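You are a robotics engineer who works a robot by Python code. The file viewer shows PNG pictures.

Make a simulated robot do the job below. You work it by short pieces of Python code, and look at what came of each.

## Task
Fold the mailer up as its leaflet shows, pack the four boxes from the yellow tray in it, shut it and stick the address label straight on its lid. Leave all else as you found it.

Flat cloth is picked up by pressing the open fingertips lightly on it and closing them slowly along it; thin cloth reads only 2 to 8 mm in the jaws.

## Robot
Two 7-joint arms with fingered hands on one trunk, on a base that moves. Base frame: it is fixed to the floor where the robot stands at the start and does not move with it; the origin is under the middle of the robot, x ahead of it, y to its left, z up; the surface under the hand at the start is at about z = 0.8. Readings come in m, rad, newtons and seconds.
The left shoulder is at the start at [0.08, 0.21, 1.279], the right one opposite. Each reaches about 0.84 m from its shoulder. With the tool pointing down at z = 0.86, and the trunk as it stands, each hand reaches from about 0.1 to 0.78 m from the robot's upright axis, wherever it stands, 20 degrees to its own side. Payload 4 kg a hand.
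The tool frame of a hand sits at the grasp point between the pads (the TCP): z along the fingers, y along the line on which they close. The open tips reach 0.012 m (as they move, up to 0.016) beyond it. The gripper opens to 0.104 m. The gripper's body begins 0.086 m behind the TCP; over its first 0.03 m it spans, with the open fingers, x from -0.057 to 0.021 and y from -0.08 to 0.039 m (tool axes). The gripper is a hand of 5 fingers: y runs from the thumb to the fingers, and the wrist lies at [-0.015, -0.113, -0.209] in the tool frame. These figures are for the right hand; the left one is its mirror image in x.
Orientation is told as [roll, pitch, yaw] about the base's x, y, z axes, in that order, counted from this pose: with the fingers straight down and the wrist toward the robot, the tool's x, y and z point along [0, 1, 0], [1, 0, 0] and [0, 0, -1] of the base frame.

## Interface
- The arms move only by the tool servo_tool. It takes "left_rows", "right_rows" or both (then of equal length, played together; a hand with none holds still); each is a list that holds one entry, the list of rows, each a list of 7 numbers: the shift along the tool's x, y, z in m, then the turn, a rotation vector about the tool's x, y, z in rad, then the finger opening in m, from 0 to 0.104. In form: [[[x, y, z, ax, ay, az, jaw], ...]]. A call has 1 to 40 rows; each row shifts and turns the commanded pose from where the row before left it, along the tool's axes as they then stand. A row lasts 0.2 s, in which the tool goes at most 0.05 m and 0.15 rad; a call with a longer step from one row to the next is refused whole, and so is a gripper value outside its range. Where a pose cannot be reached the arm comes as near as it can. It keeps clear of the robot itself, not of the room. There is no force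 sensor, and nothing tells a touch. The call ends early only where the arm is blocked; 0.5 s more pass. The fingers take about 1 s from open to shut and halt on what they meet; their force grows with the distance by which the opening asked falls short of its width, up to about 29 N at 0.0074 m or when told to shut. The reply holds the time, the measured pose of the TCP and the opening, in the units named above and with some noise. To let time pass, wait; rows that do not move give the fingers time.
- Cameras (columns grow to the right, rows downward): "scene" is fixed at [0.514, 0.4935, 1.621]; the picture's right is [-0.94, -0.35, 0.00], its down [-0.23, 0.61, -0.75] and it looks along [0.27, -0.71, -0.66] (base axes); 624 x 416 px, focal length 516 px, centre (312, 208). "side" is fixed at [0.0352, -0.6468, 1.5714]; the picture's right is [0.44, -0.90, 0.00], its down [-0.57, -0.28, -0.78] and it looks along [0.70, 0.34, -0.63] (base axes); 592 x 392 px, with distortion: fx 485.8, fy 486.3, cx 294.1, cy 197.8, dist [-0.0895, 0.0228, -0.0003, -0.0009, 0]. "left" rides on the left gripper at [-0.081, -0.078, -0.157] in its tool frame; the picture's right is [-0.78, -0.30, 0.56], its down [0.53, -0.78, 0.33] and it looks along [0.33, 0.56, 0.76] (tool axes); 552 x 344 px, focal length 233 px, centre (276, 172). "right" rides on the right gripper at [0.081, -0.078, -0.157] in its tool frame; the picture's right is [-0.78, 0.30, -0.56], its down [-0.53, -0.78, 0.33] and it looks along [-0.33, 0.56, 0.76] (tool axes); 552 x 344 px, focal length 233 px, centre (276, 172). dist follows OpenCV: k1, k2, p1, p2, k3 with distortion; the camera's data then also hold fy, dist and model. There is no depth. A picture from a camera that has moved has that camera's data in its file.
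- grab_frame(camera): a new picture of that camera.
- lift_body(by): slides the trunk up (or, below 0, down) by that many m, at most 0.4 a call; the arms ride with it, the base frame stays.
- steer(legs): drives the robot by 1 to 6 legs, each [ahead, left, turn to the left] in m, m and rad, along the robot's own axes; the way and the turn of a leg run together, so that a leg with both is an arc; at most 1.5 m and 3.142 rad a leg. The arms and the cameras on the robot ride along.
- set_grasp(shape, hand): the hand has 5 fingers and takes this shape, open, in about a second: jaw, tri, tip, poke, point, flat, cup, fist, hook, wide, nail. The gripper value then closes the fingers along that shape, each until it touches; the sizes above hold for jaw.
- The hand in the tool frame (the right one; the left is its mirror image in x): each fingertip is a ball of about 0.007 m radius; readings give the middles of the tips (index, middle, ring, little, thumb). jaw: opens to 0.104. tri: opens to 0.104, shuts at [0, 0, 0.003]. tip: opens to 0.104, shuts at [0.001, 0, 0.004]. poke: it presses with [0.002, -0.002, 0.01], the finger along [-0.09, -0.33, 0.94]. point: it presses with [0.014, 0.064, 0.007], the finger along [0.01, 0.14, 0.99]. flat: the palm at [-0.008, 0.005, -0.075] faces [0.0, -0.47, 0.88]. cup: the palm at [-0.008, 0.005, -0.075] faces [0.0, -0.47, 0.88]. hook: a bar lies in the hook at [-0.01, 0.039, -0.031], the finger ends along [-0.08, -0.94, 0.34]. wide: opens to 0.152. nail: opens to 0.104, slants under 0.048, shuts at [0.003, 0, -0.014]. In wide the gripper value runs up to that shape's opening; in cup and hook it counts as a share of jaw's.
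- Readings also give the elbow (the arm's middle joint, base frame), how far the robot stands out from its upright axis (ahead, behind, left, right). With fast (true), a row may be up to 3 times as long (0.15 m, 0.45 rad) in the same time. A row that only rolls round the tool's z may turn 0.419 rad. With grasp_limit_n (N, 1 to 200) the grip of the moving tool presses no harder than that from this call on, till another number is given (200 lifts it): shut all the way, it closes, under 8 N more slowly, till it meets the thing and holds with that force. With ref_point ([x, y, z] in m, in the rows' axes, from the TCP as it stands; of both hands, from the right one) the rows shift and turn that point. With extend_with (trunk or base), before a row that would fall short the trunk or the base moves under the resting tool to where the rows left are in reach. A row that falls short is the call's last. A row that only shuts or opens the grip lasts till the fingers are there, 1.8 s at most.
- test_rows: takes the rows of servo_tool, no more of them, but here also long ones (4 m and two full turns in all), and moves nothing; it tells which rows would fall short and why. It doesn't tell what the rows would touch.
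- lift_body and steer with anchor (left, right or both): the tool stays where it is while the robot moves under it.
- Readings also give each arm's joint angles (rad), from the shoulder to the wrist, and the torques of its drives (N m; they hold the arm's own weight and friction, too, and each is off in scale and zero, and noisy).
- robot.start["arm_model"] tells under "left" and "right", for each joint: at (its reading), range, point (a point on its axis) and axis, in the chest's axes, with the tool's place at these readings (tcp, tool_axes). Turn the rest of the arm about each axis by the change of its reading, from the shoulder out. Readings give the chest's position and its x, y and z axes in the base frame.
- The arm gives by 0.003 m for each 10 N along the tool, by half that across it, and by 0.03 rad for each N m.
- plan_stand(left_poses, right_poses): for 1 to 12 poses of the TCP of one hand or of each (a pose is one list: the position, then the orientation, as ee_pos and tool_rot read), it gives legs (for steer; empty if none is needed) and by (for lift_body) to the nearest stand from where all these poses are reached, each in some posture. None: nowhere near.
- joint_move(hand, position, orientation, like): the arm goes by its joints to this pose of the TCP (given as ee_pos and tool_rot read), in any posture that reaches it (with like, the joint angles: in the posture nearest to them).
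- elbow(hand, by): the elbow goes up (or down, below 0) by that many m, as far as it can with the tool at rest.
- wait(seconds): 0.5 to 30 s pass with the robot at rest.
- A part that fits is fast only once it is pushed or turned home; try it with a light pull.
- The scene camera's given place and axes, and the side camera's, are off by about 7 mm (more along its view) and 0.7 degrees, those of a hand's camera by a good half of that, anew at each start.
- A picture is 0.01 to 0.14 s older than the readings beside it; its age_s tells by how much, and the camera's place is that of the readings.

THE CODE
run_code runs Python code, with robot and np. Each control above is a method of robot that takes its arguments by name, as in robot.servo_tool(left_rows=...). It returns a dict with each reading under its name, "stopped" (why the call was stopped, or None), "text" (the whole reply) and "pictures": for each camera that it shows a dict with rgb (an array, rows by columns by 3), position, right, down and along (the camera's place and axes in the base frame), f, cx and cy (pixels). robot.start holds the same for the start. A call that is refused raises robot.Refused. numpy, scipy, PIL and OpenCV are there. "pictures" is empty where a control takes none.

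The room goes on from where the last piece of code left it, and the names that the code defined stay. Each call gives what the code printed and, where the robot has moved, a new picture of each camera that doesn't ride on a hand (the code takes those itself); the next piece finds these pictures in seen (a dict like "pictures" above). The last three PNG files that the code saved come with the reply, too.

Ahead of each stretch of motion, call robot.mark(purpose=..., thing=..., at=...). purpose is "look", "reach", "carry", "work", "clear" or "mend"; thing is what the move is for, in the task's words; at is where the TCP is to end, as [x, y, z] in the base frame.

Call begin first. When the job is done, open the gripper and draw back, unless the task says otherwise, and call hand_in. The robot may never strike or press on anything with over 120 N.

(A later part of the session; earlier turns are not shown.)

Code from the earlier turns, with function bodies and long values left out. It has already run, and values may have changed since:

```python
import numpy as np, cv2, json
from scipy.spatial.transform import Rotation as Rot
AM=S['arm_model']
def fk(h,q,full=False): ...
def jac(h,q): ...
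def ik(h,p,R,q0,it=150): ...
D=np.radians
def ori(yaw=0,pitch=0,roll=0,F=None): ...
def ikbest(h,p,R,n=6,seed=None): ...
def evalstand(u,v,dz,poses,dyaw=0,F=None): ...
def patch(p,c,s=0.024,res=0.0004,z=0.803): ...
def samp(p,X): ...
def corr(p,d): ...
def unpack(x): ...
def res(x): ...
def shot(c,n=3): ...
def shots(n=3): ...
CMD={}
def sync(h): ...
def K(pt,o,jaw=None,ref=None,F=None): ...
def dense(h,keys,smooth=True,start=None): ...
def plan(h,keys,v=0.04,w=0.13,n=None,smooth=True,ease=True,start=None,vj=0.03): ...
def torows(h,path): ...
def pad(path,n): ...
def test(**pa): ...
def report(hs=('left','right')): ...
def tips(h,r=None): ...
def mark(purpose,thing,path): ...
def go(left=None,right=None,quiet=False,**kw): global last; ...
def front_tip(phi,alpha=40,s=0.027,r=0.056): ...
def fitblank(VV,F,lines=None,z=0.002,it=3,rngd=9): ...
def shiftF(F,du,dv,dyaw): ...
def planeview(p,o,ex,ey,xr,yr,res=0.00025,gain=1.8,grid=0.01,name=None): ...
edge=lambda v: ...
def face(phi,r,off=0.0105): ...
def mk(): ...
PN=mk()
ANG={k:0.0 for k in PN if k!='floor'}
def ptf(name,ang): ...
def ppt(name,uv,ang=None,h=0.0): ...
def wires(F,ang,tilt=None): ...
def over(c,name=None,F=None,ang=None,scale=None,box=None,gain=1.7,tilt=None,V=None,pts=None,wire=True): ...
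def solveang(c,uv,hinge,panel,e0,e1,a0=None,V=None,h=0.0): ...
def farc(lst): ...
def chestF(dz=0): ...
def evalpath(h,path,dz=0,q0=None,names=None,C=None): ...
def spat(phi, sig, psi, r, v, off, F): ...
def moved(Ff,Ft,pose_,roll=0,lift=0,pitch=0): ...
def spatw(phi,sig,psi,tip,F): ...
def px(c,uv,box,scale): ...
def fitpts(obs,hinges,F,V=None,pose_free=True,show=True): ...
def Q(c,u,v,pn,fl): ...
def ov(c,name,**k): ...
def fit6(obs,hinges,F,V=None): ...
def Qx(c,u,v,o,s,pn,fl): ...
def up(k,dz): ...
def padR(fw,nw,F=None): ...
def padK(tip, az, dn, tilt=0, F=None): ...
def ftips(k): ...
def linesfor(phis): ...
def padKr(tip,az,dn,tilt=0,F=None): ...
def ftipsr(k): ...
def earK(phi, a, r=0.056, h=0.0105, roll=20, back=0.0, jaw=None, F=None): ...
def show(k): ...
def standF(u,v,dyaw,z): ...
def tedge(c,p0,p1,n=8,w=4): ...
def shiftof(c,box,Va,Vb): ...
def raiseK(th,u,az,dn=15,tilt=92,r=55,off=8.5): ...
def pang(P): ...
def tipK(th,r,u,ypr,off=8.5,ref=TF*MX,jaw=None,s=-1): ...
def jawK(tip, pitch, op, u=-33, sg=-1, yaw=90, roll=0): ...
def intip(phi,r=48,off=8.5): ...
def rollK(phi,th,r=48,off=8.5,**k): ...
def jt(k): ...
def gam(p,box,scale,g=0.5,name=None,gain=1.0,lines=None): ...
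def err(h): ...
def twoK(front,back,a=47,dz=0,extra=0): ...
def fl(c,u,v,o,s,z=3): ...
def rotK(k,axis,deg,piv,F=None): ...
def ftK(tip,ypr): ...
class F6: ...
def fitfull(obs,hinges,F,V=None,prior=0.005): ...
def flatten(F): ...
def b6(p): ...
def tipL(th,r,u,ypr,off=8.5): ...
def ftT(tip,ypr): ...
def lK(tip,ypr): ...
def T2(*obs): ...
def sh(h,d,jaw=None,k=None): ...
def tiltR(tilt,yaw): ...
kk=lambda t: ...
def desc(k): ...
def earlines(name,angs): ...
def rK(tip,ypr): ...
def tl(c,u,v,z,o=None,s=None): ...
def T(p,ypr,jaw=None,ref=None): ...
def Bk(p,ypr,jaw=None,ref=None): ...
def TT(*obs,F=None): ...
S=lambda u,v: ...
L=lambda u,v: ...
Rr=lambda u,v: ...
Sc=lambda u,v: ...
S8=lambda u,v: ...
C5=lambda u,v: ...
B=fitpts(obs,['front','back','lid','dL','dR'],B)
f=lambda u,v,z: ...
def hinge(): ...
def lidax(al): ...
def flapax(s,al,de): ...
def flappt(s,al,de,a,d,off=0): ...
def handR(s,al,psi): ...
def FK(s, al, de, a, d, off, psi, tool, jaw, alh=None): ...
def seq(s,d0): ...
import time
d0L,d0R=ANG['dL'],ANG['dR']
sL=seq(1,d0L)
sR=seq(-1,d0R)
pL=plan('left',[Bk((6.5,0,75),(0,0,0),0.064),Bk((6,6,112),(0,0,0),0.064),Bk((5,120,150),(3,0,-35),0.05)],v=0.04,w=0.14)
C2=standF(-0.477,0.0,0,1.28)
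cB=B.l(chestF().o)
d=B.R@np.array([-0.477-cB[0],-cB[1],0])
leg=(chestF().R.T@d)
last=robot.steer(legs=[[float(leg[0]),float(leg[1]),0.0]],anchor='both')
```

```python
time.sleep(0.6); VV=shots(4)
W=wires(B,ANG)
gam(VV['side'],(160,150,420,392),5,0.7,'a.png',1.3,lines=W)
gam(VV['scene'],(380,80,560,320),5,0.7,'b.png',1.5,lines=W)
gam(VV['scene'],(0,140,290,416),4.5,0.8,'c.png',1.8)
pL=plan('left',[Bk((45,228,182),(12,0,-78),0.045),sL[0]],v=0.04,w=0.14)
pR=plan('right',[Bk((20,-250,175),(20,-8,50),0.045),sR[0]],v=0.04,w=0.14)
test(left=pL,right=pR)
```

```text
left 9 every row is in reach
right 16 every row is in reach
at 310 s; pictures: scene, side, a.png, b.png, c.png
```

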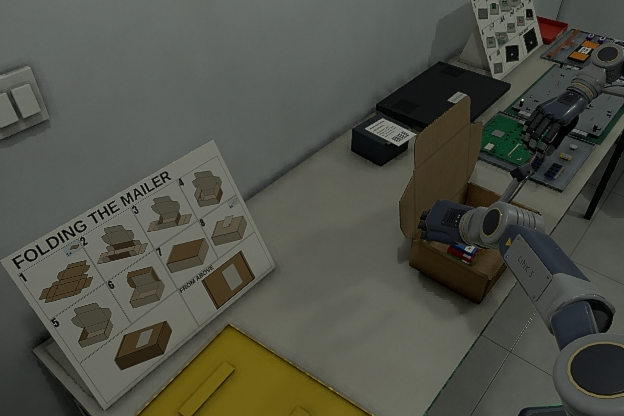

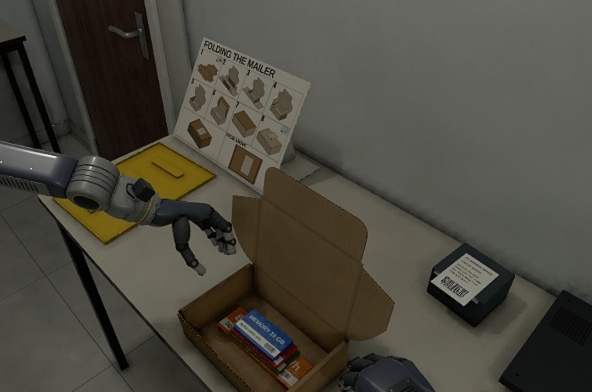

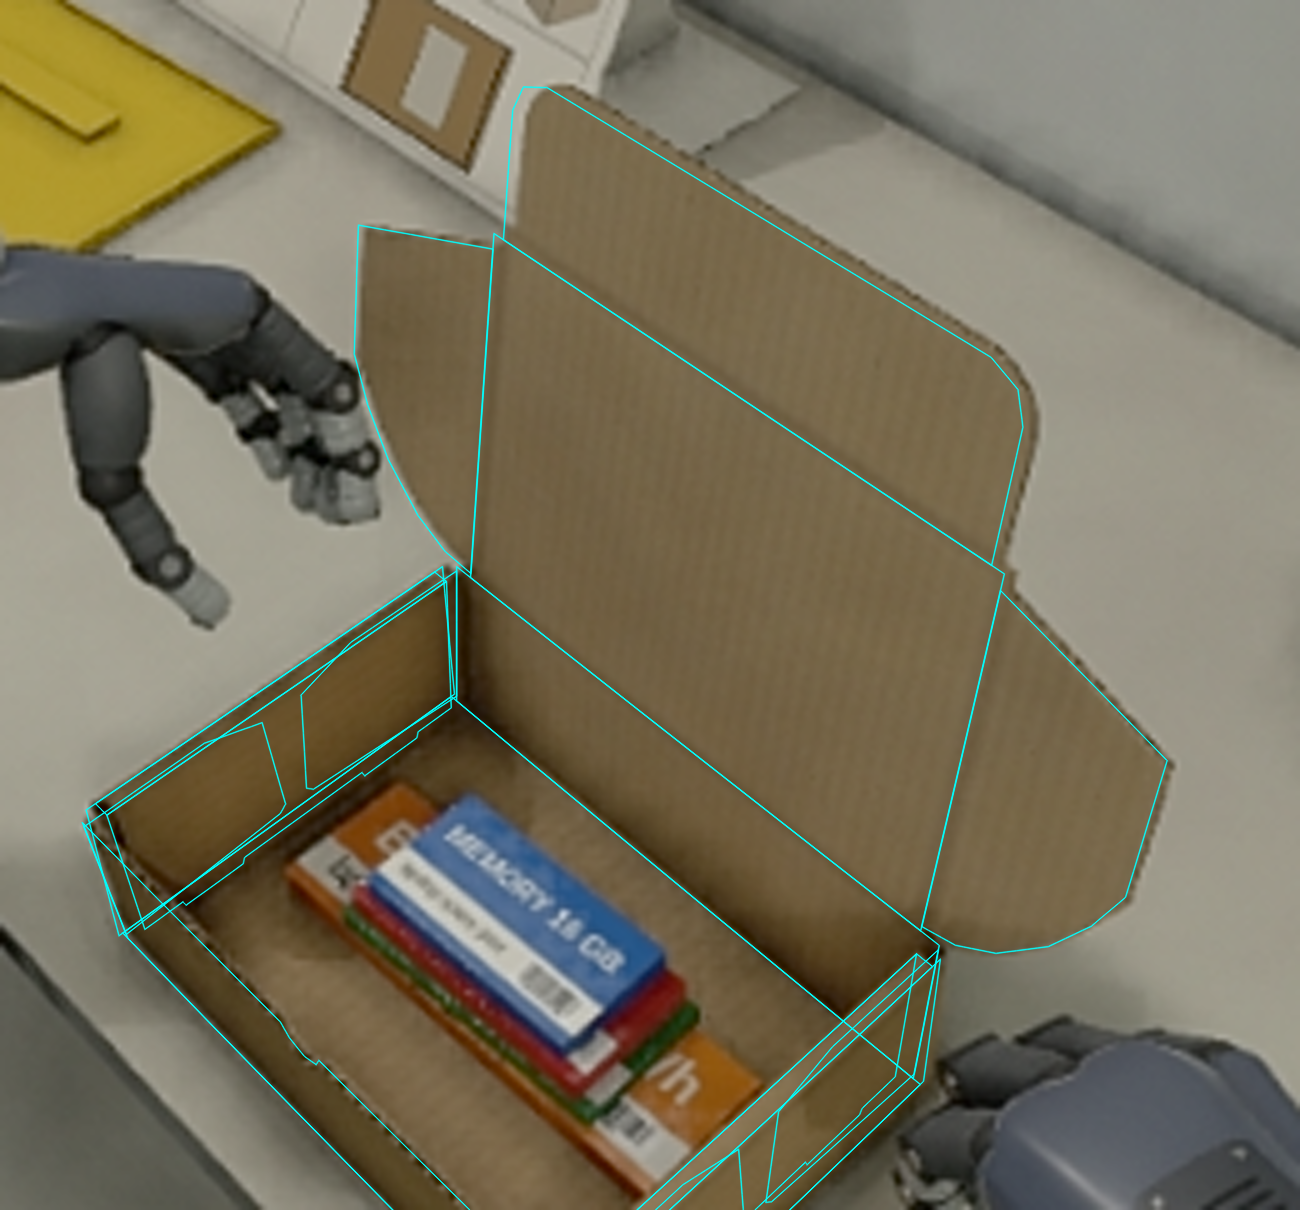

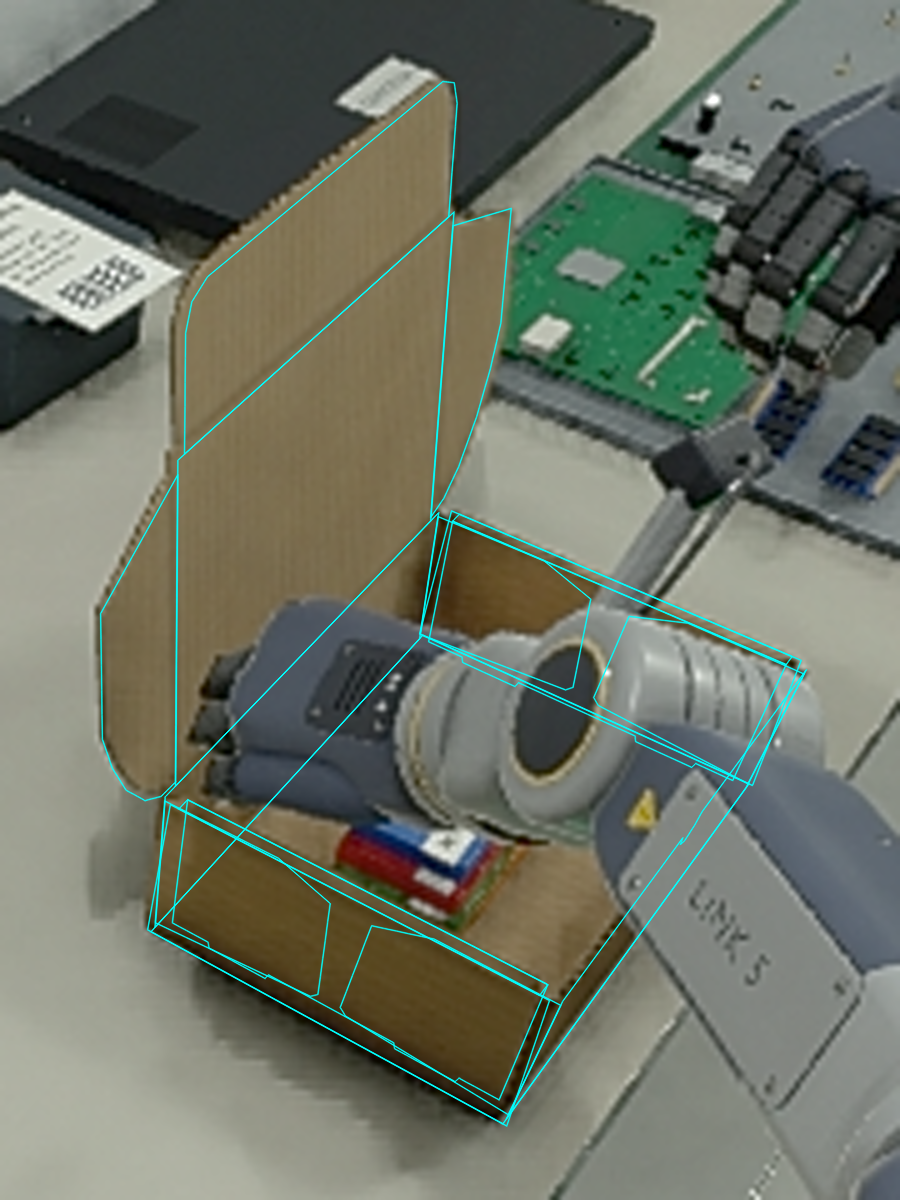

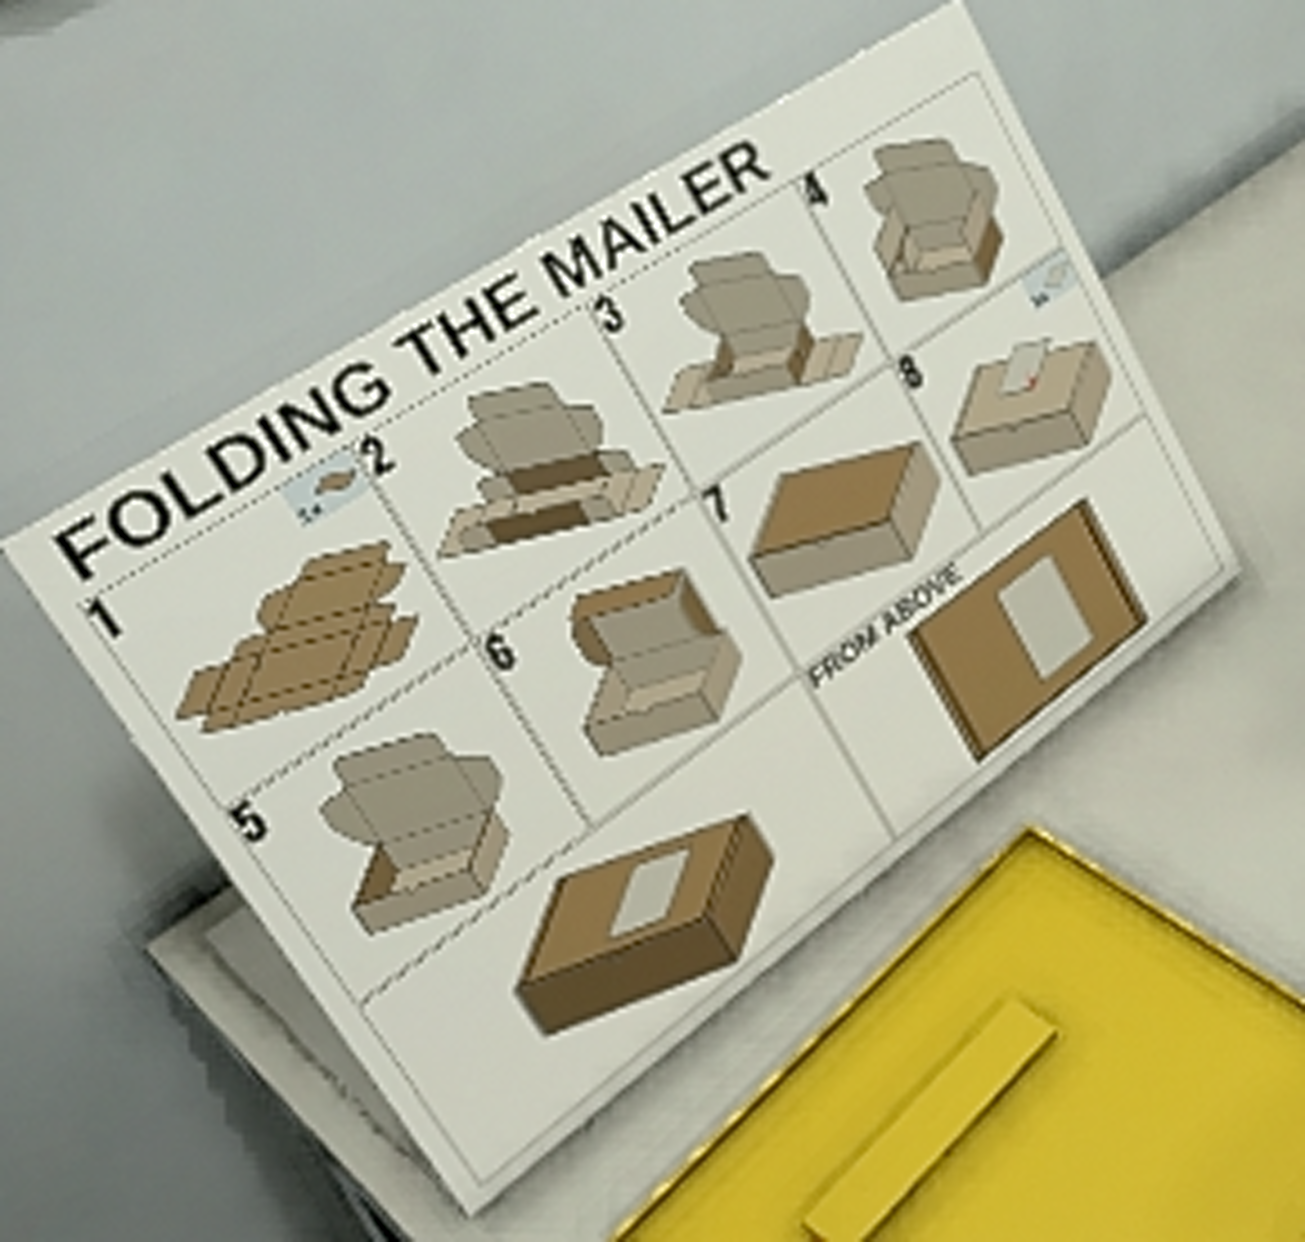

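```python
s5=lambda u,v:np.array([u,v])/5+(160,150)-0.5; c5=lambda u,v:np.array([u,v])/5+(380,80)-0.5
obs=[('side',s5(1012,572)+0.5,'lid',(315.6,-114.2)),('side',s5(361,226)+0.5,'dL',(287,180)),('side',s5(1171,762)+0.5,'dR',(287,-180)),('scene',c5(99,607)+0.5,'dL',(287,180)),('scene',c5(510,208)+0.5,'dR',(287,-180)),('scene',c5(169,453)+0.5,'lid',(315.6,114.2))]
fitpts(obs,['lid','dL','dR'],B,pose_free=False)
al0=180-ANG['back']-ANG['lid']; d0L,d0R=ANG['dL'],ANG['dR']; print(al0)
sL=seq(1,d0L); sR=seq(-1,d0R)
pR=plan('right',[Bk((20,-250,175),(20,-8,50),0.045),sR[0]],v=0.04,w=0.14)
pL=plan('left',[Bk((45,228,182),(12,0,-78),0.045),sL[0]],v=0.04,w=0.14,n=len(pR))
robot.mark(purpose='reach',thing="dust flaps of the mailer's lid",at=[round(float(a),4) for a in pR[-1][0]])
go(left=pL,right=pR)
time.sleep(0.6); VV=shots(3); W=wires(B,ANG)
gam(VV['side'],(130,150,440,392),4,0.7,'a.png',1.3,lines=W)
ov('left','b.png'); ov('right','c.png')
```

```text
shift [-0. -0.] -0.0 {'lid': -4.9, 'dL': 7.6, 'dR': -0.0} res [0.7 0.5 0.6 0.9 0.1 0.8]
99.5
t 314.0 chest z 1.277
left tcp [ 92.9 199.4 189.2] ypr [ 17.8   9.1 -87.2] err [-1.4 -2.   0.6] [-0.1 -0.  -0. ] gap 0.0456 q [ 1.13  1.23 -2.23  1.34  0.95  0.59  1.96] tau [0.25, 6.87, 4.67, 3.04, 0.1, 1.35, -0.16]
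right tcp [ 108.1 -201.8  187.7] ypr [-10.2   9.5  88.4] err [2.3 0.4 1. ] [ 0.1  0.1 -0. ] gap 0.0443 q [ 1.16  0.75 -1.44  1.12  2.43 -0.75 -0.11] tau [-0.77, 10.22, 4.43, 4.54, 0.8, -0.33, -0.04]
at 314 s; pictures: scene, side, a.png, b.png, c.png
```

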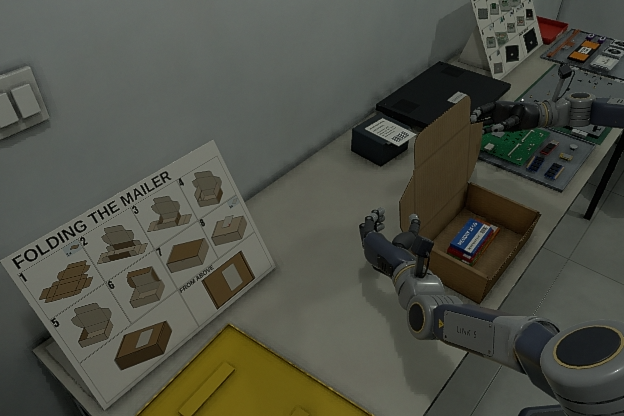

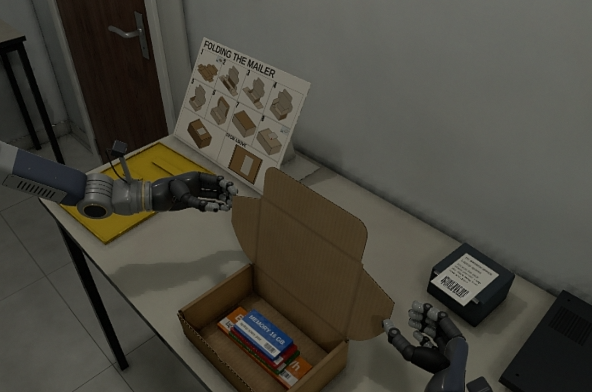

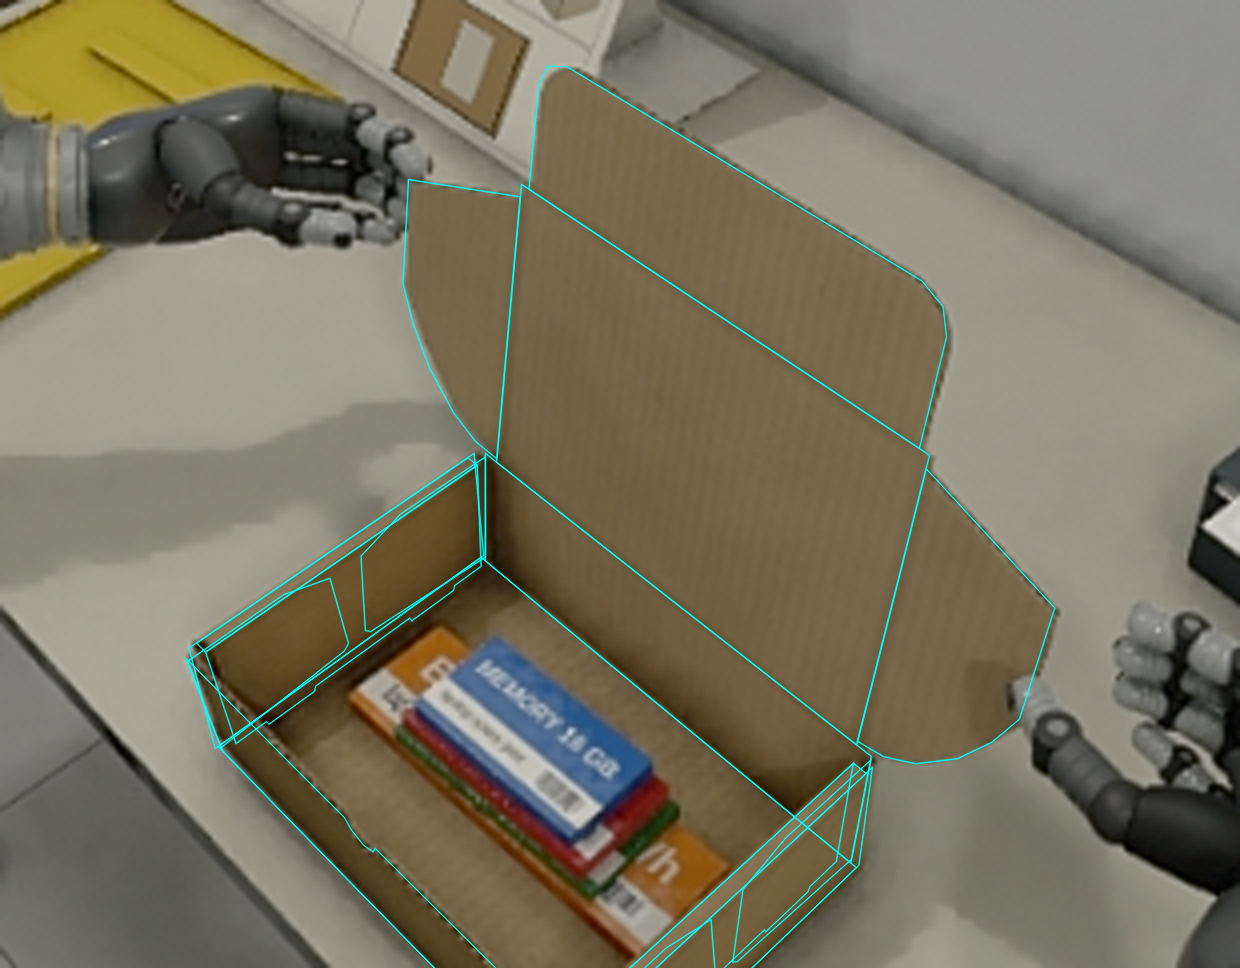

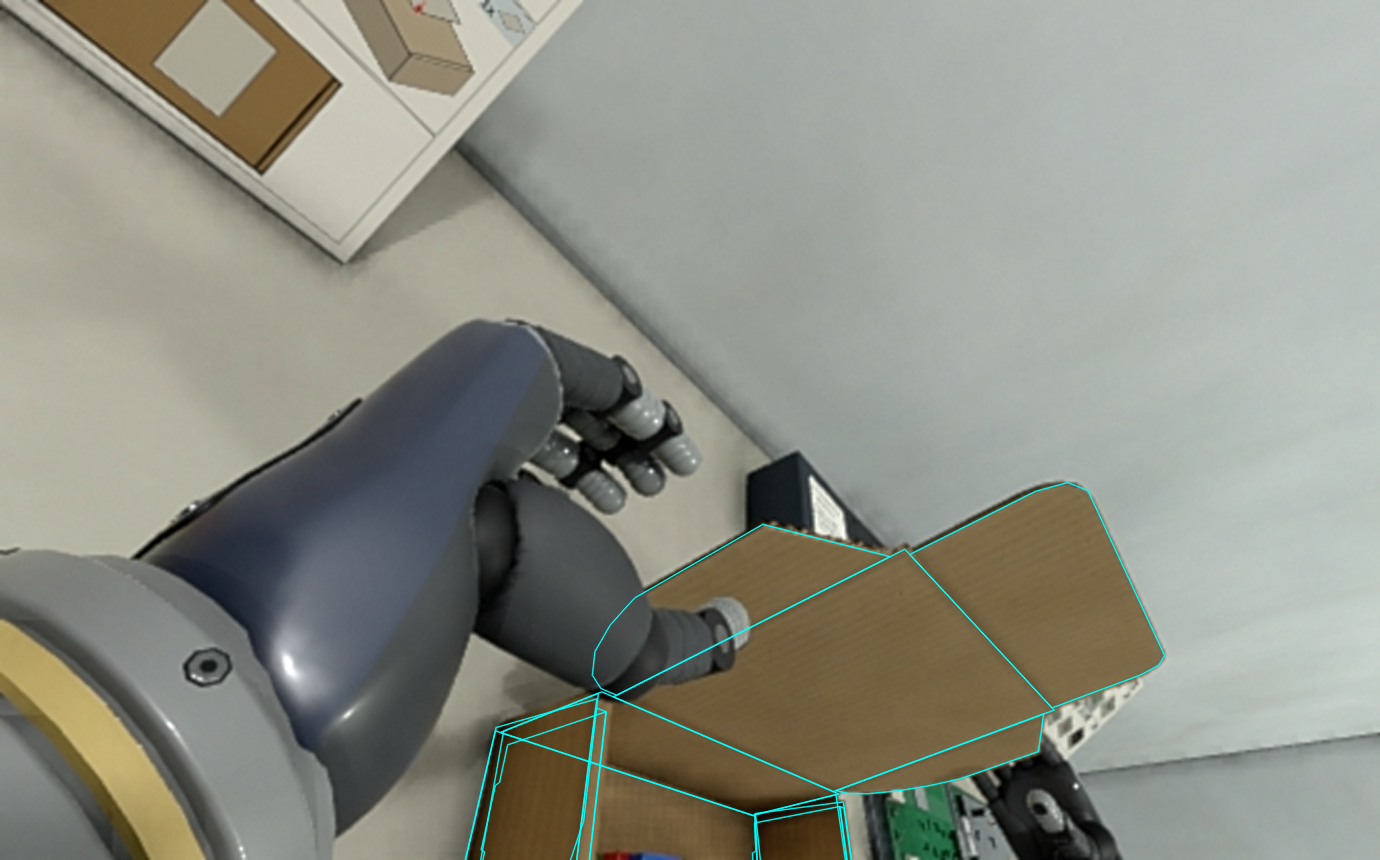

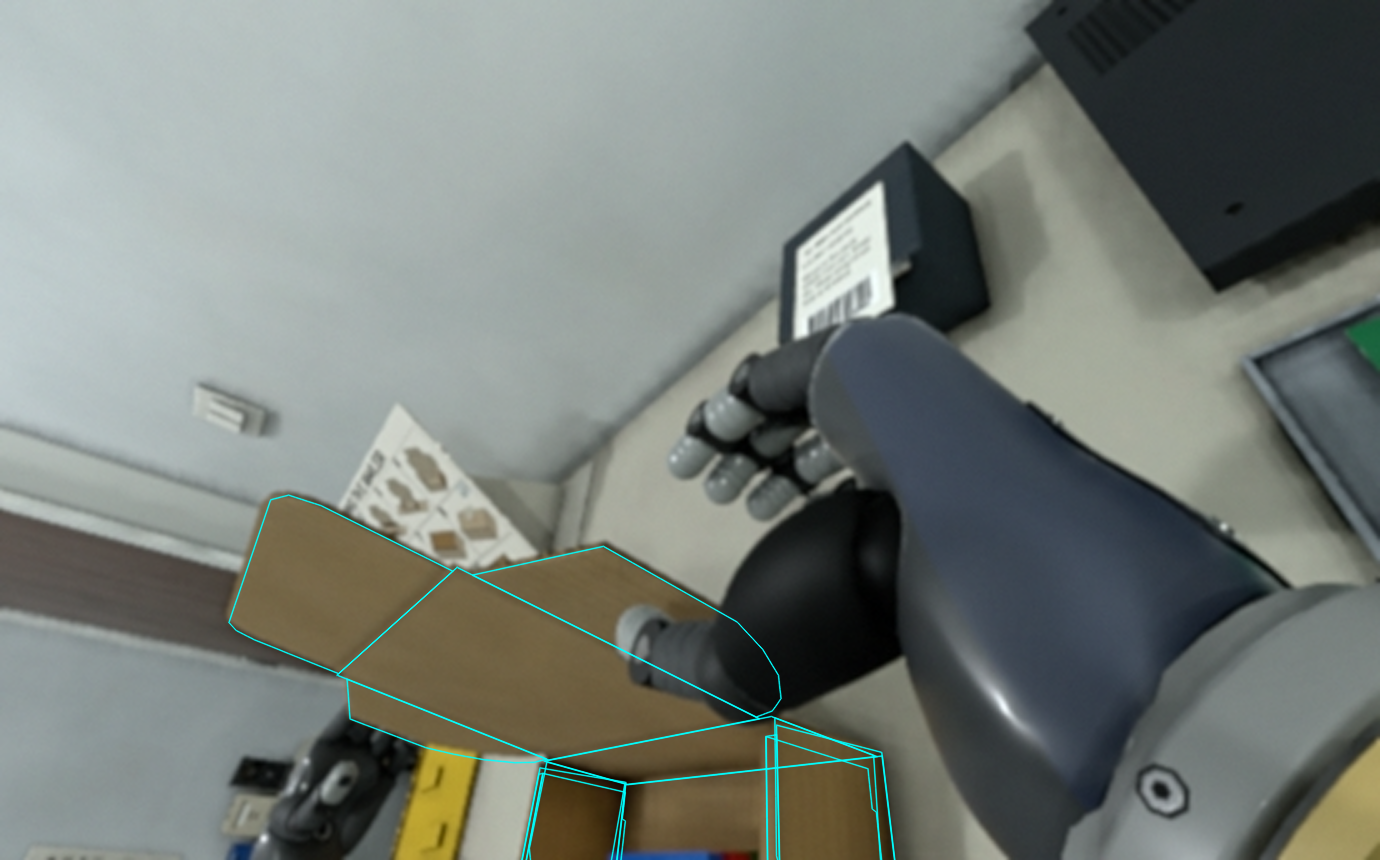

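```python
VLAB1=dict(VV)
for h,s_ in (('left',sL),('right',sR)):
    p=plan(h,s_[1:],v=0.03,w=0.12); 
    print(len(p)); test(**{h:p[:40]})
    evalpath(h,s_,q0=np.array(last[h+'_joint angles']))
    print(last[h+'_fingertips'], B.l(np.array(last[h+'_elbow']))if h+'_elbow' in last else [k for k in last])
```

```text
19
left 19 left hand would fall short: row 12, 16, 17, 18, 19 (row 12: joint 1, 7 at its end (1 is at the shoulder); short by 0.02 m and 0.07 rad; another posture of the arm reaches the last pose; with extend_with the robot looks for a place from which the rows are in reach)
0     err 0.000 0.00 marg 0.48 j3 [ 1.2   1.13 -2.09  1.32  0.62  0.5   2.15] elb [ 0.16  0.47 -0.12] wr [ 0.4   0.37 -0.27] wr_h 0.202
1     err 0.000 0.00 marg 0.58 j3 [ 1.1   1.   -1.98  1.38  0.75  0.32  1.91] elb [ 0.18  0.45 -0.16] wr [ 0.41  0.29 -0.28] wr_h 0.200
2     err 0.000 0.00 marg 0.68 j1 [ 1.19 -0.16 -1.22  1.66 -0.18 -0.2   1.61] elb [ 0.04  0.17 -0.3 ] wr [ 0.34  0.17 -0.27] wr_h 0.212
3     err 0.000 0.00 marg 0.81 j1 [ 1.06 -0.33 -1.07  1.68 -0.06 -0.05  1.34] elb [ 0.01  0.13 -0.28] wr [ 0.31  0.13 -0.28] wr_h 0.200
4     err 0.000 0.00 marg 0.77 j4 [-0.61 -0.31  0.41  1.8   0.62 -0.03  1.09] elb [-0.02  0.27 -0.28] wr [ 0.28  0.2  -0.28] wr_h 0.199
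5     err 0.000 0.00 marg 0.52 j1 [-1.35 -0.55  0.91  1.75  0.64  0.09  1.41] elb [ 0.03  0.37 -0.25] wr [ 0.29  0.23 -0.28] wr_h 0.197
6     err 0.000 0.00 marg 0.49 j2 [-1.22 -0.66  0.71  1.74  0.34  0.25  1.7 ] elb [-0.    0.39 -0.23] wr [ 0.25  0.25 -0.31] wr_h 0.170
7     err 0.000 0.00 marg 0.49 j2 [-1.19 -0.67  0.64  1.59  0.13  0.44  1.89] elb [-0.01  0.39 -0.23] wr [ 0.24  0.27 -0.35] wr_h 0.124
[[-0.0066, 0.0279, 0.0038], [0.0106, 0.0303, 0.0032], [0.0279, 0.0311, -0.001], [0.044, 0.0323, -0.0116], [0.0009, -0.0306, 0.0025]] [-0.2905285   0.47360016  0.3924    ]
20
right 20 every row is in reach
0     err 0.000 0.00 marg 0.92 j6 [ 0.79  0.44 -0.52  1.11  1.68 -1.08  0.1 ] elb [ 0.15 -0.29 -0.28] wr [ 0.44 -0.39 -0.28] wr_h 0.196
1     err 0.000 0.00 marg 1.05 j6 [ 0.56  0.32 -0.39  1.23  1.57 -0.96  0.16] elb [ 0.14 -0.26 -0.29] wr [ 0.44 -0.31 -0.28] wr_h 0.196
2     err 0.000 0.00 marg 0.77 j1 [ 1.1  -0.11 -1.17  1.65 -0.31 -0.21  1.79] elb [ 0.04 -0.18 -0.3 ] wr [ 0.34 -0.16 -0.27] wr_h 0.212
3     err 0.000 0.00 marg 0.82 j1 [ 1.05 -0.32 -1.07  1.68 -0.12 -0.06  1.41] elb [ 0.01 -0.13 -0.28] wr [ 0.31 -0.13 -0.28] wr_h 0.200
4     err 0.000 0.00 marg 0.78 j4 [-0.67 -0.32  0.46  1.79  0.61 -0.03  1.12] elb [-0.01 -0.27 -0.28] wr [ 0.28 -0.2  -0.28] wr_h 0.199
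5     err 0.000 0.00 marg 0.49 j1 [-1.38 -0.56  0.92  1.74  0.6   0.09  1.45] elb [ 0.03 -0.37 -0.25] wr [ 0.29 -0.23 -0.28] wr_h 0.197
6     err 0.000 0.00 marg 0.49 j2 [-1.25 -0.67  0.73  1.74  0.32  0.26  1.74] elb [ 0.   -0.39 -0.23] wr [ 0.26 -0.25 -0.31] wr_h 0.170
7     err 0.000 0.00 marg 0.49 j2 [-1.21 -0.67  0.65  1.59  0.11  0.45  1.91] elb [-0.   -0.39 -0.23] wr [ 0.24 -0.27 -0.35] wr_h 0.124
[[0.0062, 0.0295, 0.0041], [-0.0111, 0.0289, 0.0039], [-0.028, 0.03, 0.0005], [-0.043, 0.0317, -0.0119], [-0.0005, -0.0311, 0.0018]] [-0.33717996 -0.40411147  0.2557    ]
at 314 s; pictures: scene, side
```

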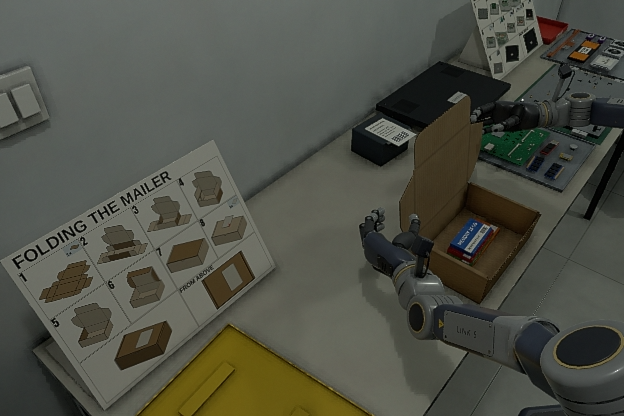

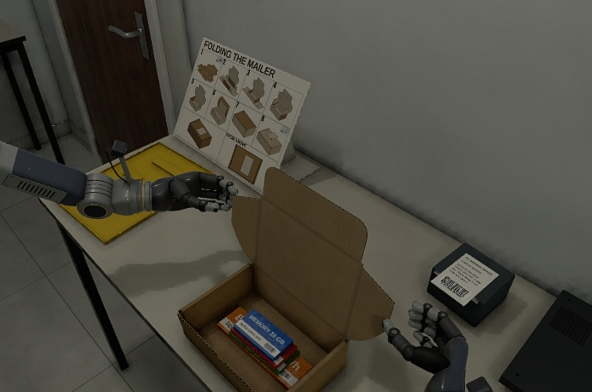

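```python
robot.mark(purpose='reach',thing="left dust flap of the mailer's lid",at=[round(float(a),4) for a in CMD['left'][0]])
last=robot.elbow(hand='left',by=-0.15)
print(last['stopped']); report(); print(B.l(np.array(last['left_elbow'])))
sync('left')
for h,s_ in (('left',sL),('right',sR)):
    p=plan(h,s_[1:],v=0.03,w=0.12); test(**{h:p[:40]})
```

```text
None
left tcp [ 93.1 199.3 188.9] ypr [ 18.    9.1 -87.4] err [-1.2 -2.1  0.3] [-0.3 -0.   0.2] gap 0.0456 q [ 1.35  0.77 -1.69  1.33 -0.58  0.49  2.94] tau [0.53, 5.16, 3.49, 7.37, 0.54, 0.4, -0.2]
right tcp [ 108.1 -202.1  187.6] ypr [-10.2   9.5  88.4] err [2.3 0.1 0.9] [ 0.1  0.1 -0. ] gap 0.0443 q [ 1.16  0.75 -1.44  1.12  2.43 -0.75 -0.11] tau [-0.42, 10.15, 4.24, 4.88, 0.75, -0.26, -0.04]
[-0.36934342  0.41997388  0.262     ]
left 19 left hand would fall short: row 12, 16, 17, 18, 19 (row 12: joint 1, 7 at its end (1 is at the shoulder); short by 0.019 m and 0.07 rad; another posture of the arm reaches the last pose; with extend_with the robot looks for a place from which the rows are in reach)
right 20 every row is in reach
at 316 s; pictures: scene, side
```

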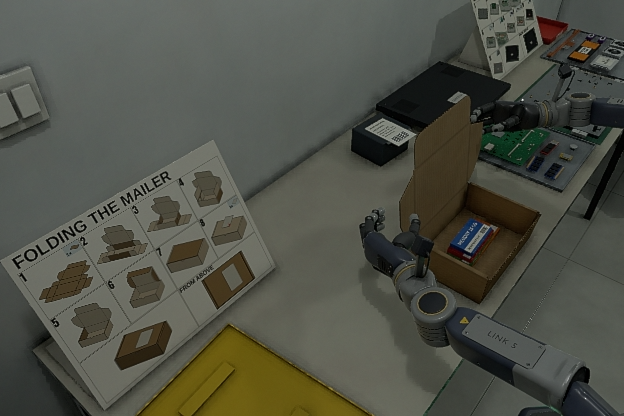

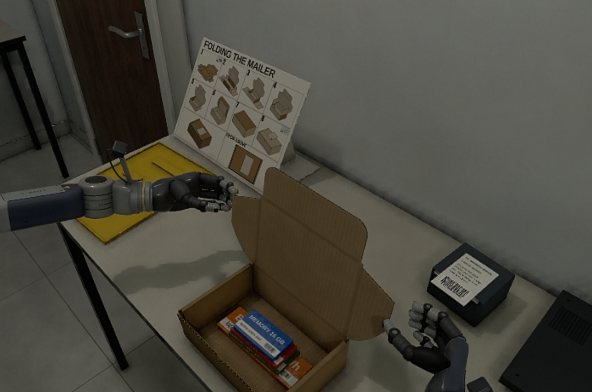

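```python
def ikswivel(h,p,R,q0,j1=None,j3=None):
    from scipy.optimize import least_squares as ls
    def f(q):
        pp,RR_,P,A=fk(h,q,True)
        return np.r_[pp-p,0.3*Rot.from_matrix(R@RR_.T).as_rotvec(),0.3*(q[0]-j1)]
    s=ls(f,q0); return s.x,s.cost
C=chestF()
names=['pre','ent','lev','nest','tip62','tip95','p65','p38']
for nm,(p,R,j) in zip(names,sL):
    print(nm)
    pl,Rl=C.l(p),C.R.T@R
    for j1 in (1.85,1.6,1.3,1.0,0.6,0.2,-0.3,-0.8):
        out=[]
        for q0 in ([j1,1.2,-2.0,1.5,0.8,0.5,1.8],[j1,0.0,-j1,1.5,0.3,0.3,1.8]):
            q,c=ikswivel('left',pl,Rl,np.array(q0,float),j1)
            if c<1e-7:
                if q[5]<0: q[4]+=np.pi; q[5]*=-1; q[6]-=np.pi
                q[4]=(q[4]+np.pi)%(2*np.pi)-np.pi; q[6]=(q[6]+np.pi)%(2*np.pi)-np.pi
                P=fk('left',q,True)[2]; s=str(q.round(2))+' e'+str(P[3].round(2))
                if s not in out: out.append(s)
        print('  ',out)
```

```text
pre
   []
   []
   ['[ 1.3   0.92 -1.85  1.32 -0.12  0.44  2.64] e[ 0.12  0.45 -0.18]']
   ['[ 1.    1.36 -2.41  1.32  1.26  0.74  1.85] e[ 0.23  0.47 -0.05]', '[ 1.    0.31 -0.73  1.32 -1.53  0.92 -2.96] e[ 0.11  0.28 -0.29]']
   ['[ 0.6   1.56 -2.96  1.32  1.85  1.19  1.84] e[0.32 0.38 0.02]', '[ 0.6   0.26 -0.18  1.32 -1.68  1.05 -2.97] e[ 0.12  0.25 -0.3 ]']
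   ['[ 0.2   1.53 -3.48  1.32  2.34  1.53  2.05] e[0.37 0.26 0.01]', '[ 0.2   0.26  0.34  1.32 -1.81  1.15 -2.99] e[ 0.14  0.22 -0.29]']
   ['[-0.3   1.1  -4.23  1.32 -3.01  1.75  2.66] e[ 0.33  0.11 -0.13]', '[-0.3   0.41  1.09  1.32 -2.06  1.35 -3.07] e[ 0.18  0.16 -0.28]']
   []
ent
   []
   []
   []
   ['[ 1.    1.15 -2.15  1.38  1.2   0.47  1.66] e[ 0.21  0.46 -0.11]', '[ 1.    0.3  -0.99  1.38 -1.51  0.67 -2.91] e[ 0.11  0.29 -0.29]']
   ['[ 0.6   1.49 -2.71  1.38  1.87  0.99  1.64] e[ 0.32  0.39 -0.  ]', '[ 0.6   0.21 -0.44  1.38 -1.67  0.8  -2.91] e[ 0.11  0.24 -0.3 ]']
   ['[ 0.2   1.57 -3.2   1.38  2.29  1.34  1.85] e[0.37 0.27 0.02]', '[ 0.2   0.2   0.06  1.38 -1.76  0.88 -2.93] e[ 0.12  0.22 -0.3 ]']
   ['[-0.3   1.37 -3.83  1.38  2.93  1.62  2.32] e[ 0.36  0.11 -0.04]', '[-0.3   0.24  0.69  1.38 -1.88  1.   -2.96] e[ 0.13  0.18 -0.29]']
   []
lev
   ['[ 1.85  0.09 -2.1   1.66  2.36  0.32 -0.7 ] e[ 0.05  0.24 -0.3 ]']
   ['[ 1.6  -0.55 -1.22  1.66 -2.28  0.38 -3.  ] e[ 0.06  0.05 -0.25]']
   ['[ 1.3  -0.21 -1.27  1.66 -3.08  0.2  -1.84] e[ 0.04  0.15 -0.29]']
   ['[ 1.    0.84 -2.06  1.66  2.33  0.94  0.25] e[ 0.19  0.41 -0.19]', '[ 1.   -0.1  -1.08  1.66  2.74  0.22 -1.25] e[ 0.04  0.19 -0.3 ]']
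   ['[ 0.6   1.3  -2.41  1.66  2.65  1.3   0.75] e[ 0.31  0.39 -0.06]', '[ 0.6  -0.06 -0.73  1.66  2.59  0.24 -1.05] e[ 0.04  0.2  -0.3 ]']
   ['[ 0.2   1.55 -2.79  1.66  3.    1.45  1.2 ] e[0.37 0.28 0.01]', '[ 0.2  -0.05 -0.36  1.66  2.53  0.25 -0.97] e[ 0.04  0.21 -0.3 ]']
   ['[-0.3   1.61 -3.27  1.66 -2.88  1.42  1.71] e[0.36 0.12 0.03]', '[-0.3  -0.04  0.12  1.66  2.49  0.27 -0.9 ] e[ 0.05  0.22 -0.3 ]']
   ['[-0.8   1.41 -3.74  1.66 -2.51  1.18  2.21] e[ 0.28 -0.01 -0.03]', '[-0.8  -0.05  0.6   1.66  2.44  0.28 -0.83] e[ 0.05  0.23 -0.3 ]']
nest
   ['[ 1.85  0.18 -2.32  1.68  1.91  0.47 -0.18] e[ 0.05  0.27 -0.29]']
   ['[ 1.6   0.25 -2.15  1.68  1.93  0.55 -0.11] e[ 0.06  0.3  -0.29]']
   ['[ 1.3   0.42 -2.04  1.68  2.01  0.73  0.01] e[ 0.1   0.34 -0.27]', '[ 1.3  -0.52 -1.1   1.68 -1.93  0.21  3.01] e[ 0.02  0.07 -0.26]']
   ['[ 1.    0.72 -2.1   1.68  2.18  1.03  0.23] e[ 0.17  0.39 -0.22]', '[ 1.   -0.3  -1.05  1.68  2.51  0.07 -1.19] e[ 0.01  0.14 -0.28]']
   ['[ 0.6   1.15 -2.35  1.68  2.53  1.41  0.63] e[ 0.3   0.38 -0.11]', '[ 0.6  -0.17 -0.79  1.68  1.93  0.2  -0.48] e[ 0.02  0.19 -0.29]']
   ['[ 0.2   1.44 -2.68  1.68  2.94  1.6   1.07] e[ 0.37  0.28 -0.02]', '[ 0.2  -0.13 -0.46  1.68  1.9   0.27 -0.37] e[ 0.02  0.21 -0.3 ]']
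   ['[-0.3   1.56 -3.12  1.68 -2.85  1.58  1.58] e[0.36 0.12 0.02]', '[-0.3  -0.11 -0.02  1.68  1.89  0.33 -0.3 ] e[ 0.03  0.23 -0.3 ]']
   ['[-0.8   1.46 -3.56  1.68 -2.43  1.33  2.03] e[ 0.28 -0.01 -0.01]', '[-0.8  -0.13  0.42  1.68  1.89  0.38 -0.25] e[ 0.03  0.25 -0.3 ]']
tip62
   ['[ 1.85  0.51 -2.36  1.8   1.77  0.31  0.21] e[ 0.02  0.36 -0.26]']
   ['[ 1.6   0.65 -2.31  1.8   1.82  0.5   0.32] e[ 0.06  0.4  -0.23]']
   ['[ 1.3   0.88 -2.33  1.8   1.94  0.79  0.48] e[ 0.13  0.45 -0.18]', '[ 1.3  -0.55 -0.81  1.8  -1.91  0.72  3.01] e[ 0.02  0.05 -0.25]']
   ['[ 1.    1.11 -2.45  1.8   2.11  1.1   0.66] e[ 0.22  0.45 -0.12]', '[ 1.   -0.42 -0.7   1.8  -1.84  0.54  3.11] e[-0.01  0.1  -0.27]']
   ['[ 0.6   1.36 -2.68  1.8   2.39  1.45  0.96] e[ 0.32  0.39 -0.04]', '[ 0.6  -0.32 -0.46  1.8  -1.78  0.37 -3.08] e[-0.02  0.16 -0.28]']
   ['[ 0.2   1.5  -2.96  1.8   2.73  1.69  1.31] e[ 0.37  0.27 -0.  ]', '[ 0.2  -0.28 -0.18  1.8  -1.76  0.25 -3.  ] e[-0.02  0.19 -0.28]']
   ['[-0.3   1.49 -3.33  1.8  -3.07  1.77  1.8 ] e[ 0.36  0.12 -0.  ]', '[-0.3  -0.28  0.19  1.8  -1.81  0.11 -2.84] e[-0.02  0.24 -0.28]']
   ['[-0.8   1.3  -3.68  1.8  -2.57  1.6   2.31] e[ 0.27 -0.01 -0.06]', '[-0.8  -0.35  0.54  1.8   1.98  0.06 -0.22] e[-0.01  0.29 -0.28]']
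tip95
   ['[ 1.85  0.51 -2.25  1.75 -0.03  0.07  2.03] e[ 0.02  0.36 -0.26]']
   ['[ 1.6   0.7  -2.23  1.75  1.37  0.25  0.82] e[ 0.06  0.41 -0.22]']
   ['[ 1.3   0.96 -2.32  1.75  1.69  0.59  0.78] e[ 0.13  0.46 -0.16]', '[ 1.3  -0.4  -0.83  1.75 -1.89  0.91  3.12] e[ 0.03  0.09 -0.27]']
   ['[ 1.    1.21 -2.48  1.75  1.91  0.94  0.9 ] e[ 0.22  0.46 -0.09]', '[ 1.   -0.31 -0.66  1.75 -1.81  0.78 -3.11] e[ 0.01  0.13 -0.28]']
   ['[ 0.6   1.43 -2.76  1.75  2.19  1.34  1.13] e[ 0.32  0.39 -0.02]', '[ 0.6  -0.24 -0.38  1.75 -1.74  0.66 -3.07] e[-0.    0.17 -0.29]']
   ['[ 0.2   1.53 -3.07  1.75  2.52  1.63  1.42] e[0.37 0.27 0.01]', '[ 0.2  -0.22 -0.07  1.75 -1.68  0.56 -3.05] e[-0.01  0.2  -0.29]']
   ['[-0.3   1.46 -3.46  1.75  3.02  1.82  1.89] e[ 0.36  0.12 -0.01]', '[-0.3  -0.24  0.32  1.75 -1.59  0.45 -3.04] e[-0.01  0.23 -0.29]']
   ['[-0.8   1.19 -3.82  1.75 -2.67  1.72  2.45] e[ 0.27 -0.   -0.1 ]', '[-0.8  -0.31  0.68  1.75 -1.45  0.3  -3.06] e[-0.01  0.28 -0.28]']
p65
   ['[ 1.85  0.7  -2.42  1.74  0.57  0.28  1.52] e[ 0.01  0.4  -0.22]']
   ['[ 1.6   0.85 -2.44  1.74  1.16  0.46  1.1 ] e[ 0.06  0.45 -0.19]']
   ['[ 1.3   1.04 -2.52  1.74  1.52  0.76  0.97] e[ 0.14  0.47 -0.14]', '[ 1.3  -0.5  -0.62  1.74 -1.84  1.17  2.96] e[ 0.02  0.06 -0.26]']
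   ['[ 1.    1.21 -2.66  1.74  1.77  1.07  1.01] e[ 0.22  0.46 -0.09]', '[ 1.   -0.42 -0.48  1.74 -1.73  1.02  3.  ] e[-0.    0.1  -0.27]']
   ['[ 0.6   1.35 -2.9   1.74  2.08  1.46  1.15] e[ 0.32  0.38 -0.05]', '[ 0.6  -0.36 -0.24  1.74 -1.61  0.86  3.02] e[-0.03  0.15 -0.27]']
   ['[ 0.2   1.4  -3.16  1.74  2.43  1.77  1.4 ] e[ 0.37  0.27 -0.03]', '[ 0.2  -0.34  0.02  1.74 -1.49  0.72  3.01] e[-0.04  0.19 -0.28]']
   ['[-0.3   1.31 -3.48  1.74  3.    1.97  1.88] e[ 0.36  0.12 -0.06]', '[-0.3  -0.38  0.34  1.74 -1.3   0.54  2.96] e[-0.05  0.24 -0.27]']
   ['[-0.8   1.07 -3.74  1.74 -2.64  1.88  2.42] e[ 0.26  0.01 -0.13]', '[-0.8  -0.48  0.6   1.74 -0.87  0.34  2.71] e[-0.04  0.31 -0.26]']
p38
   ['[ 1.85  0.72 -2.5   1.59  0.37  0.46  1.71] e[ 0.01  0.41 -0.22]']
   ['[ 1.6   0.84 -2.54  1.59  0.89  0.59  1.36] e[ 0.06  0.45 -0.19]']
   ['[ 1.3   0.99 -2.63  1.59  1.31  0.84  1.16] e[ 0.14  0.47 -0.15]', '[ 1.3  -0.46 -0.51  1.59 -1.79  1.31  2.82] e[ 0.03  0.07 -0.26]']
   ['[ 1.    1.12 -2.77  1.59  1.62  1.13  1.13] e[ 0.22  0.45 -0.11]', '[ 1.   -0.4  -0.38  1.59 -1.66  1.17  2.84] e[-0.    0.1  -0.27]']
   ['[ 0.6   1.22 -2.99  1.59  1.97  1.5   1.21] e[ 0.31  0.38 -0.08]', '[ 0.6  -0.36 -0.16  1.59 -1.51  1.01  2.84] e[-0.03  0.14 -0.27]']
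   ['[ 0.2   1.23 -3.23  1.59  2.37  1.81  1.43] e[ 0.36  0.27 -0.08]', '[ 0.2  -0.36  0.08  1.59 -1.35  0.88  2.82] e[-0.04  0.19 -0.27]']
   ['[-0.3   1.13 -3.51  1.59  3.    2.02  1.88] e[ 0.34  0.12 -0.11]', '[-0.3  -0.4   0.36  1.59 -1.11  0.7   2.73] e[-0.05  0.24 -0.27]']
   ['[-0.8   0.9  -3.72  1.59 -2.6   1.93  2.39] e[ 0.24  0.03 -0.17]', '[-0.8  -0.51  0.57  1.59 -0.64  0.51  2.45] e[-0.04  0.32 -0.25]']
at 316 s; pictures: none, as the robot has not moved
```

```python
def FK2(s,al,de,a,d,off,psi,tool,jaw,alh=None,tau=0):
    alh=al if alh is None else alh
    R=handR(s,alh,psi); m=flapax(s,al,de)[1]
    R=Rot.from_rotvec(m*D(tau)*s).as_matrix()@R
    t=np.array(tool,float)*[-s,1,1]
    return K(flappt(s,al,de,a,d,off)/1000,R,jaw=jaw,ref=t/1000)
def seq2(s,d0,t1,t2):
    ent=FK2(s,al0,d0,112,13,0,d0+10,(0,0,0),0.03,tau=t1*0.5)
    A=[FK2(s,al0,de,112,13,0,de+19,(0,0,0),0.006,tau=t1) for de in (33,)]
    Bp=[FK2(s,96,de,112,66,1.5,ps,(0,22,-56),o,tau=t2) for de,ps,o in ((65,52,0.08),)]
    Cp=[FK2(s,95,de,101,d,8,ps,(-11,o*500+7,4),o,tau=t2) for de,d,ps,o in ((62,44,40,0.08),(95,42,28,0.07))]
    Dp=[FK2(s,al,95,105,40,8,ps,(-11,42,4),0.07,alh=95,tau=t2) for al,ps in ((65,24),(38,20))]
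    return [ent]+A+Bp+Cp+Dp
for t1,t2 in ((5,10),(8,15),(10,20),(0,15),(15,25)):
    print(t1,t2)
    for h,s,d0 in (('left',1,d0L),('right',-1,d0R)):
        s_=seq2(s,d0,t1,t2)
        if t1==5: print([ (B.l(k[0]+k[1]@np.array([0.015*s,-0.113,-0.209]))*1000).round(0).tolist() for k in s_])
        test(**{h:plan(h,s_,v=0.03,w=0.12)[:40]})
```

```text
5 10
[[-66.0, 293.0, 208.0], [-133.0, 165.0, 226.0], [-161.0, 131.0, 231.0], [-191.0, 201.0, 243.0], [-176.0, 234.0, 236.0], [-215.0, 252.0, 207.0], [-231.0, 269.0, 160.0]]
left 19 every row is in reach
[[-41.0, -314.0, 204.0], [-133.0, -165.0, 226.0], [-161.0, -131.0, 231.0], [-191.0, -201.0, 243.0], [-176.0, -234.0, 236.0], [-215.0, -252.0, 207.0], [-231.0, -269.0, 160.0]]
right 20 every row is in reach
8 15
left 19 every row is in reach
right 21 every row is in reach
10 20
left 20 every row is in reach
right 21 every row is in reach
0 15
left 19 every row is in reach
right 21 every row is in reach
15 25
left 20 every row is in reach
right 21 right hand would fall short: row 13, 14, 15, 16, 17 (row 13: joint 5 at its end (1 is at the shoulder); short by 0.018 m and 0.07 rad; another posture of the arm reaches the last pose; with extend_with the robot looks for a place from which the rows are in reach)
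at 316 s; pictures: scene, side
```

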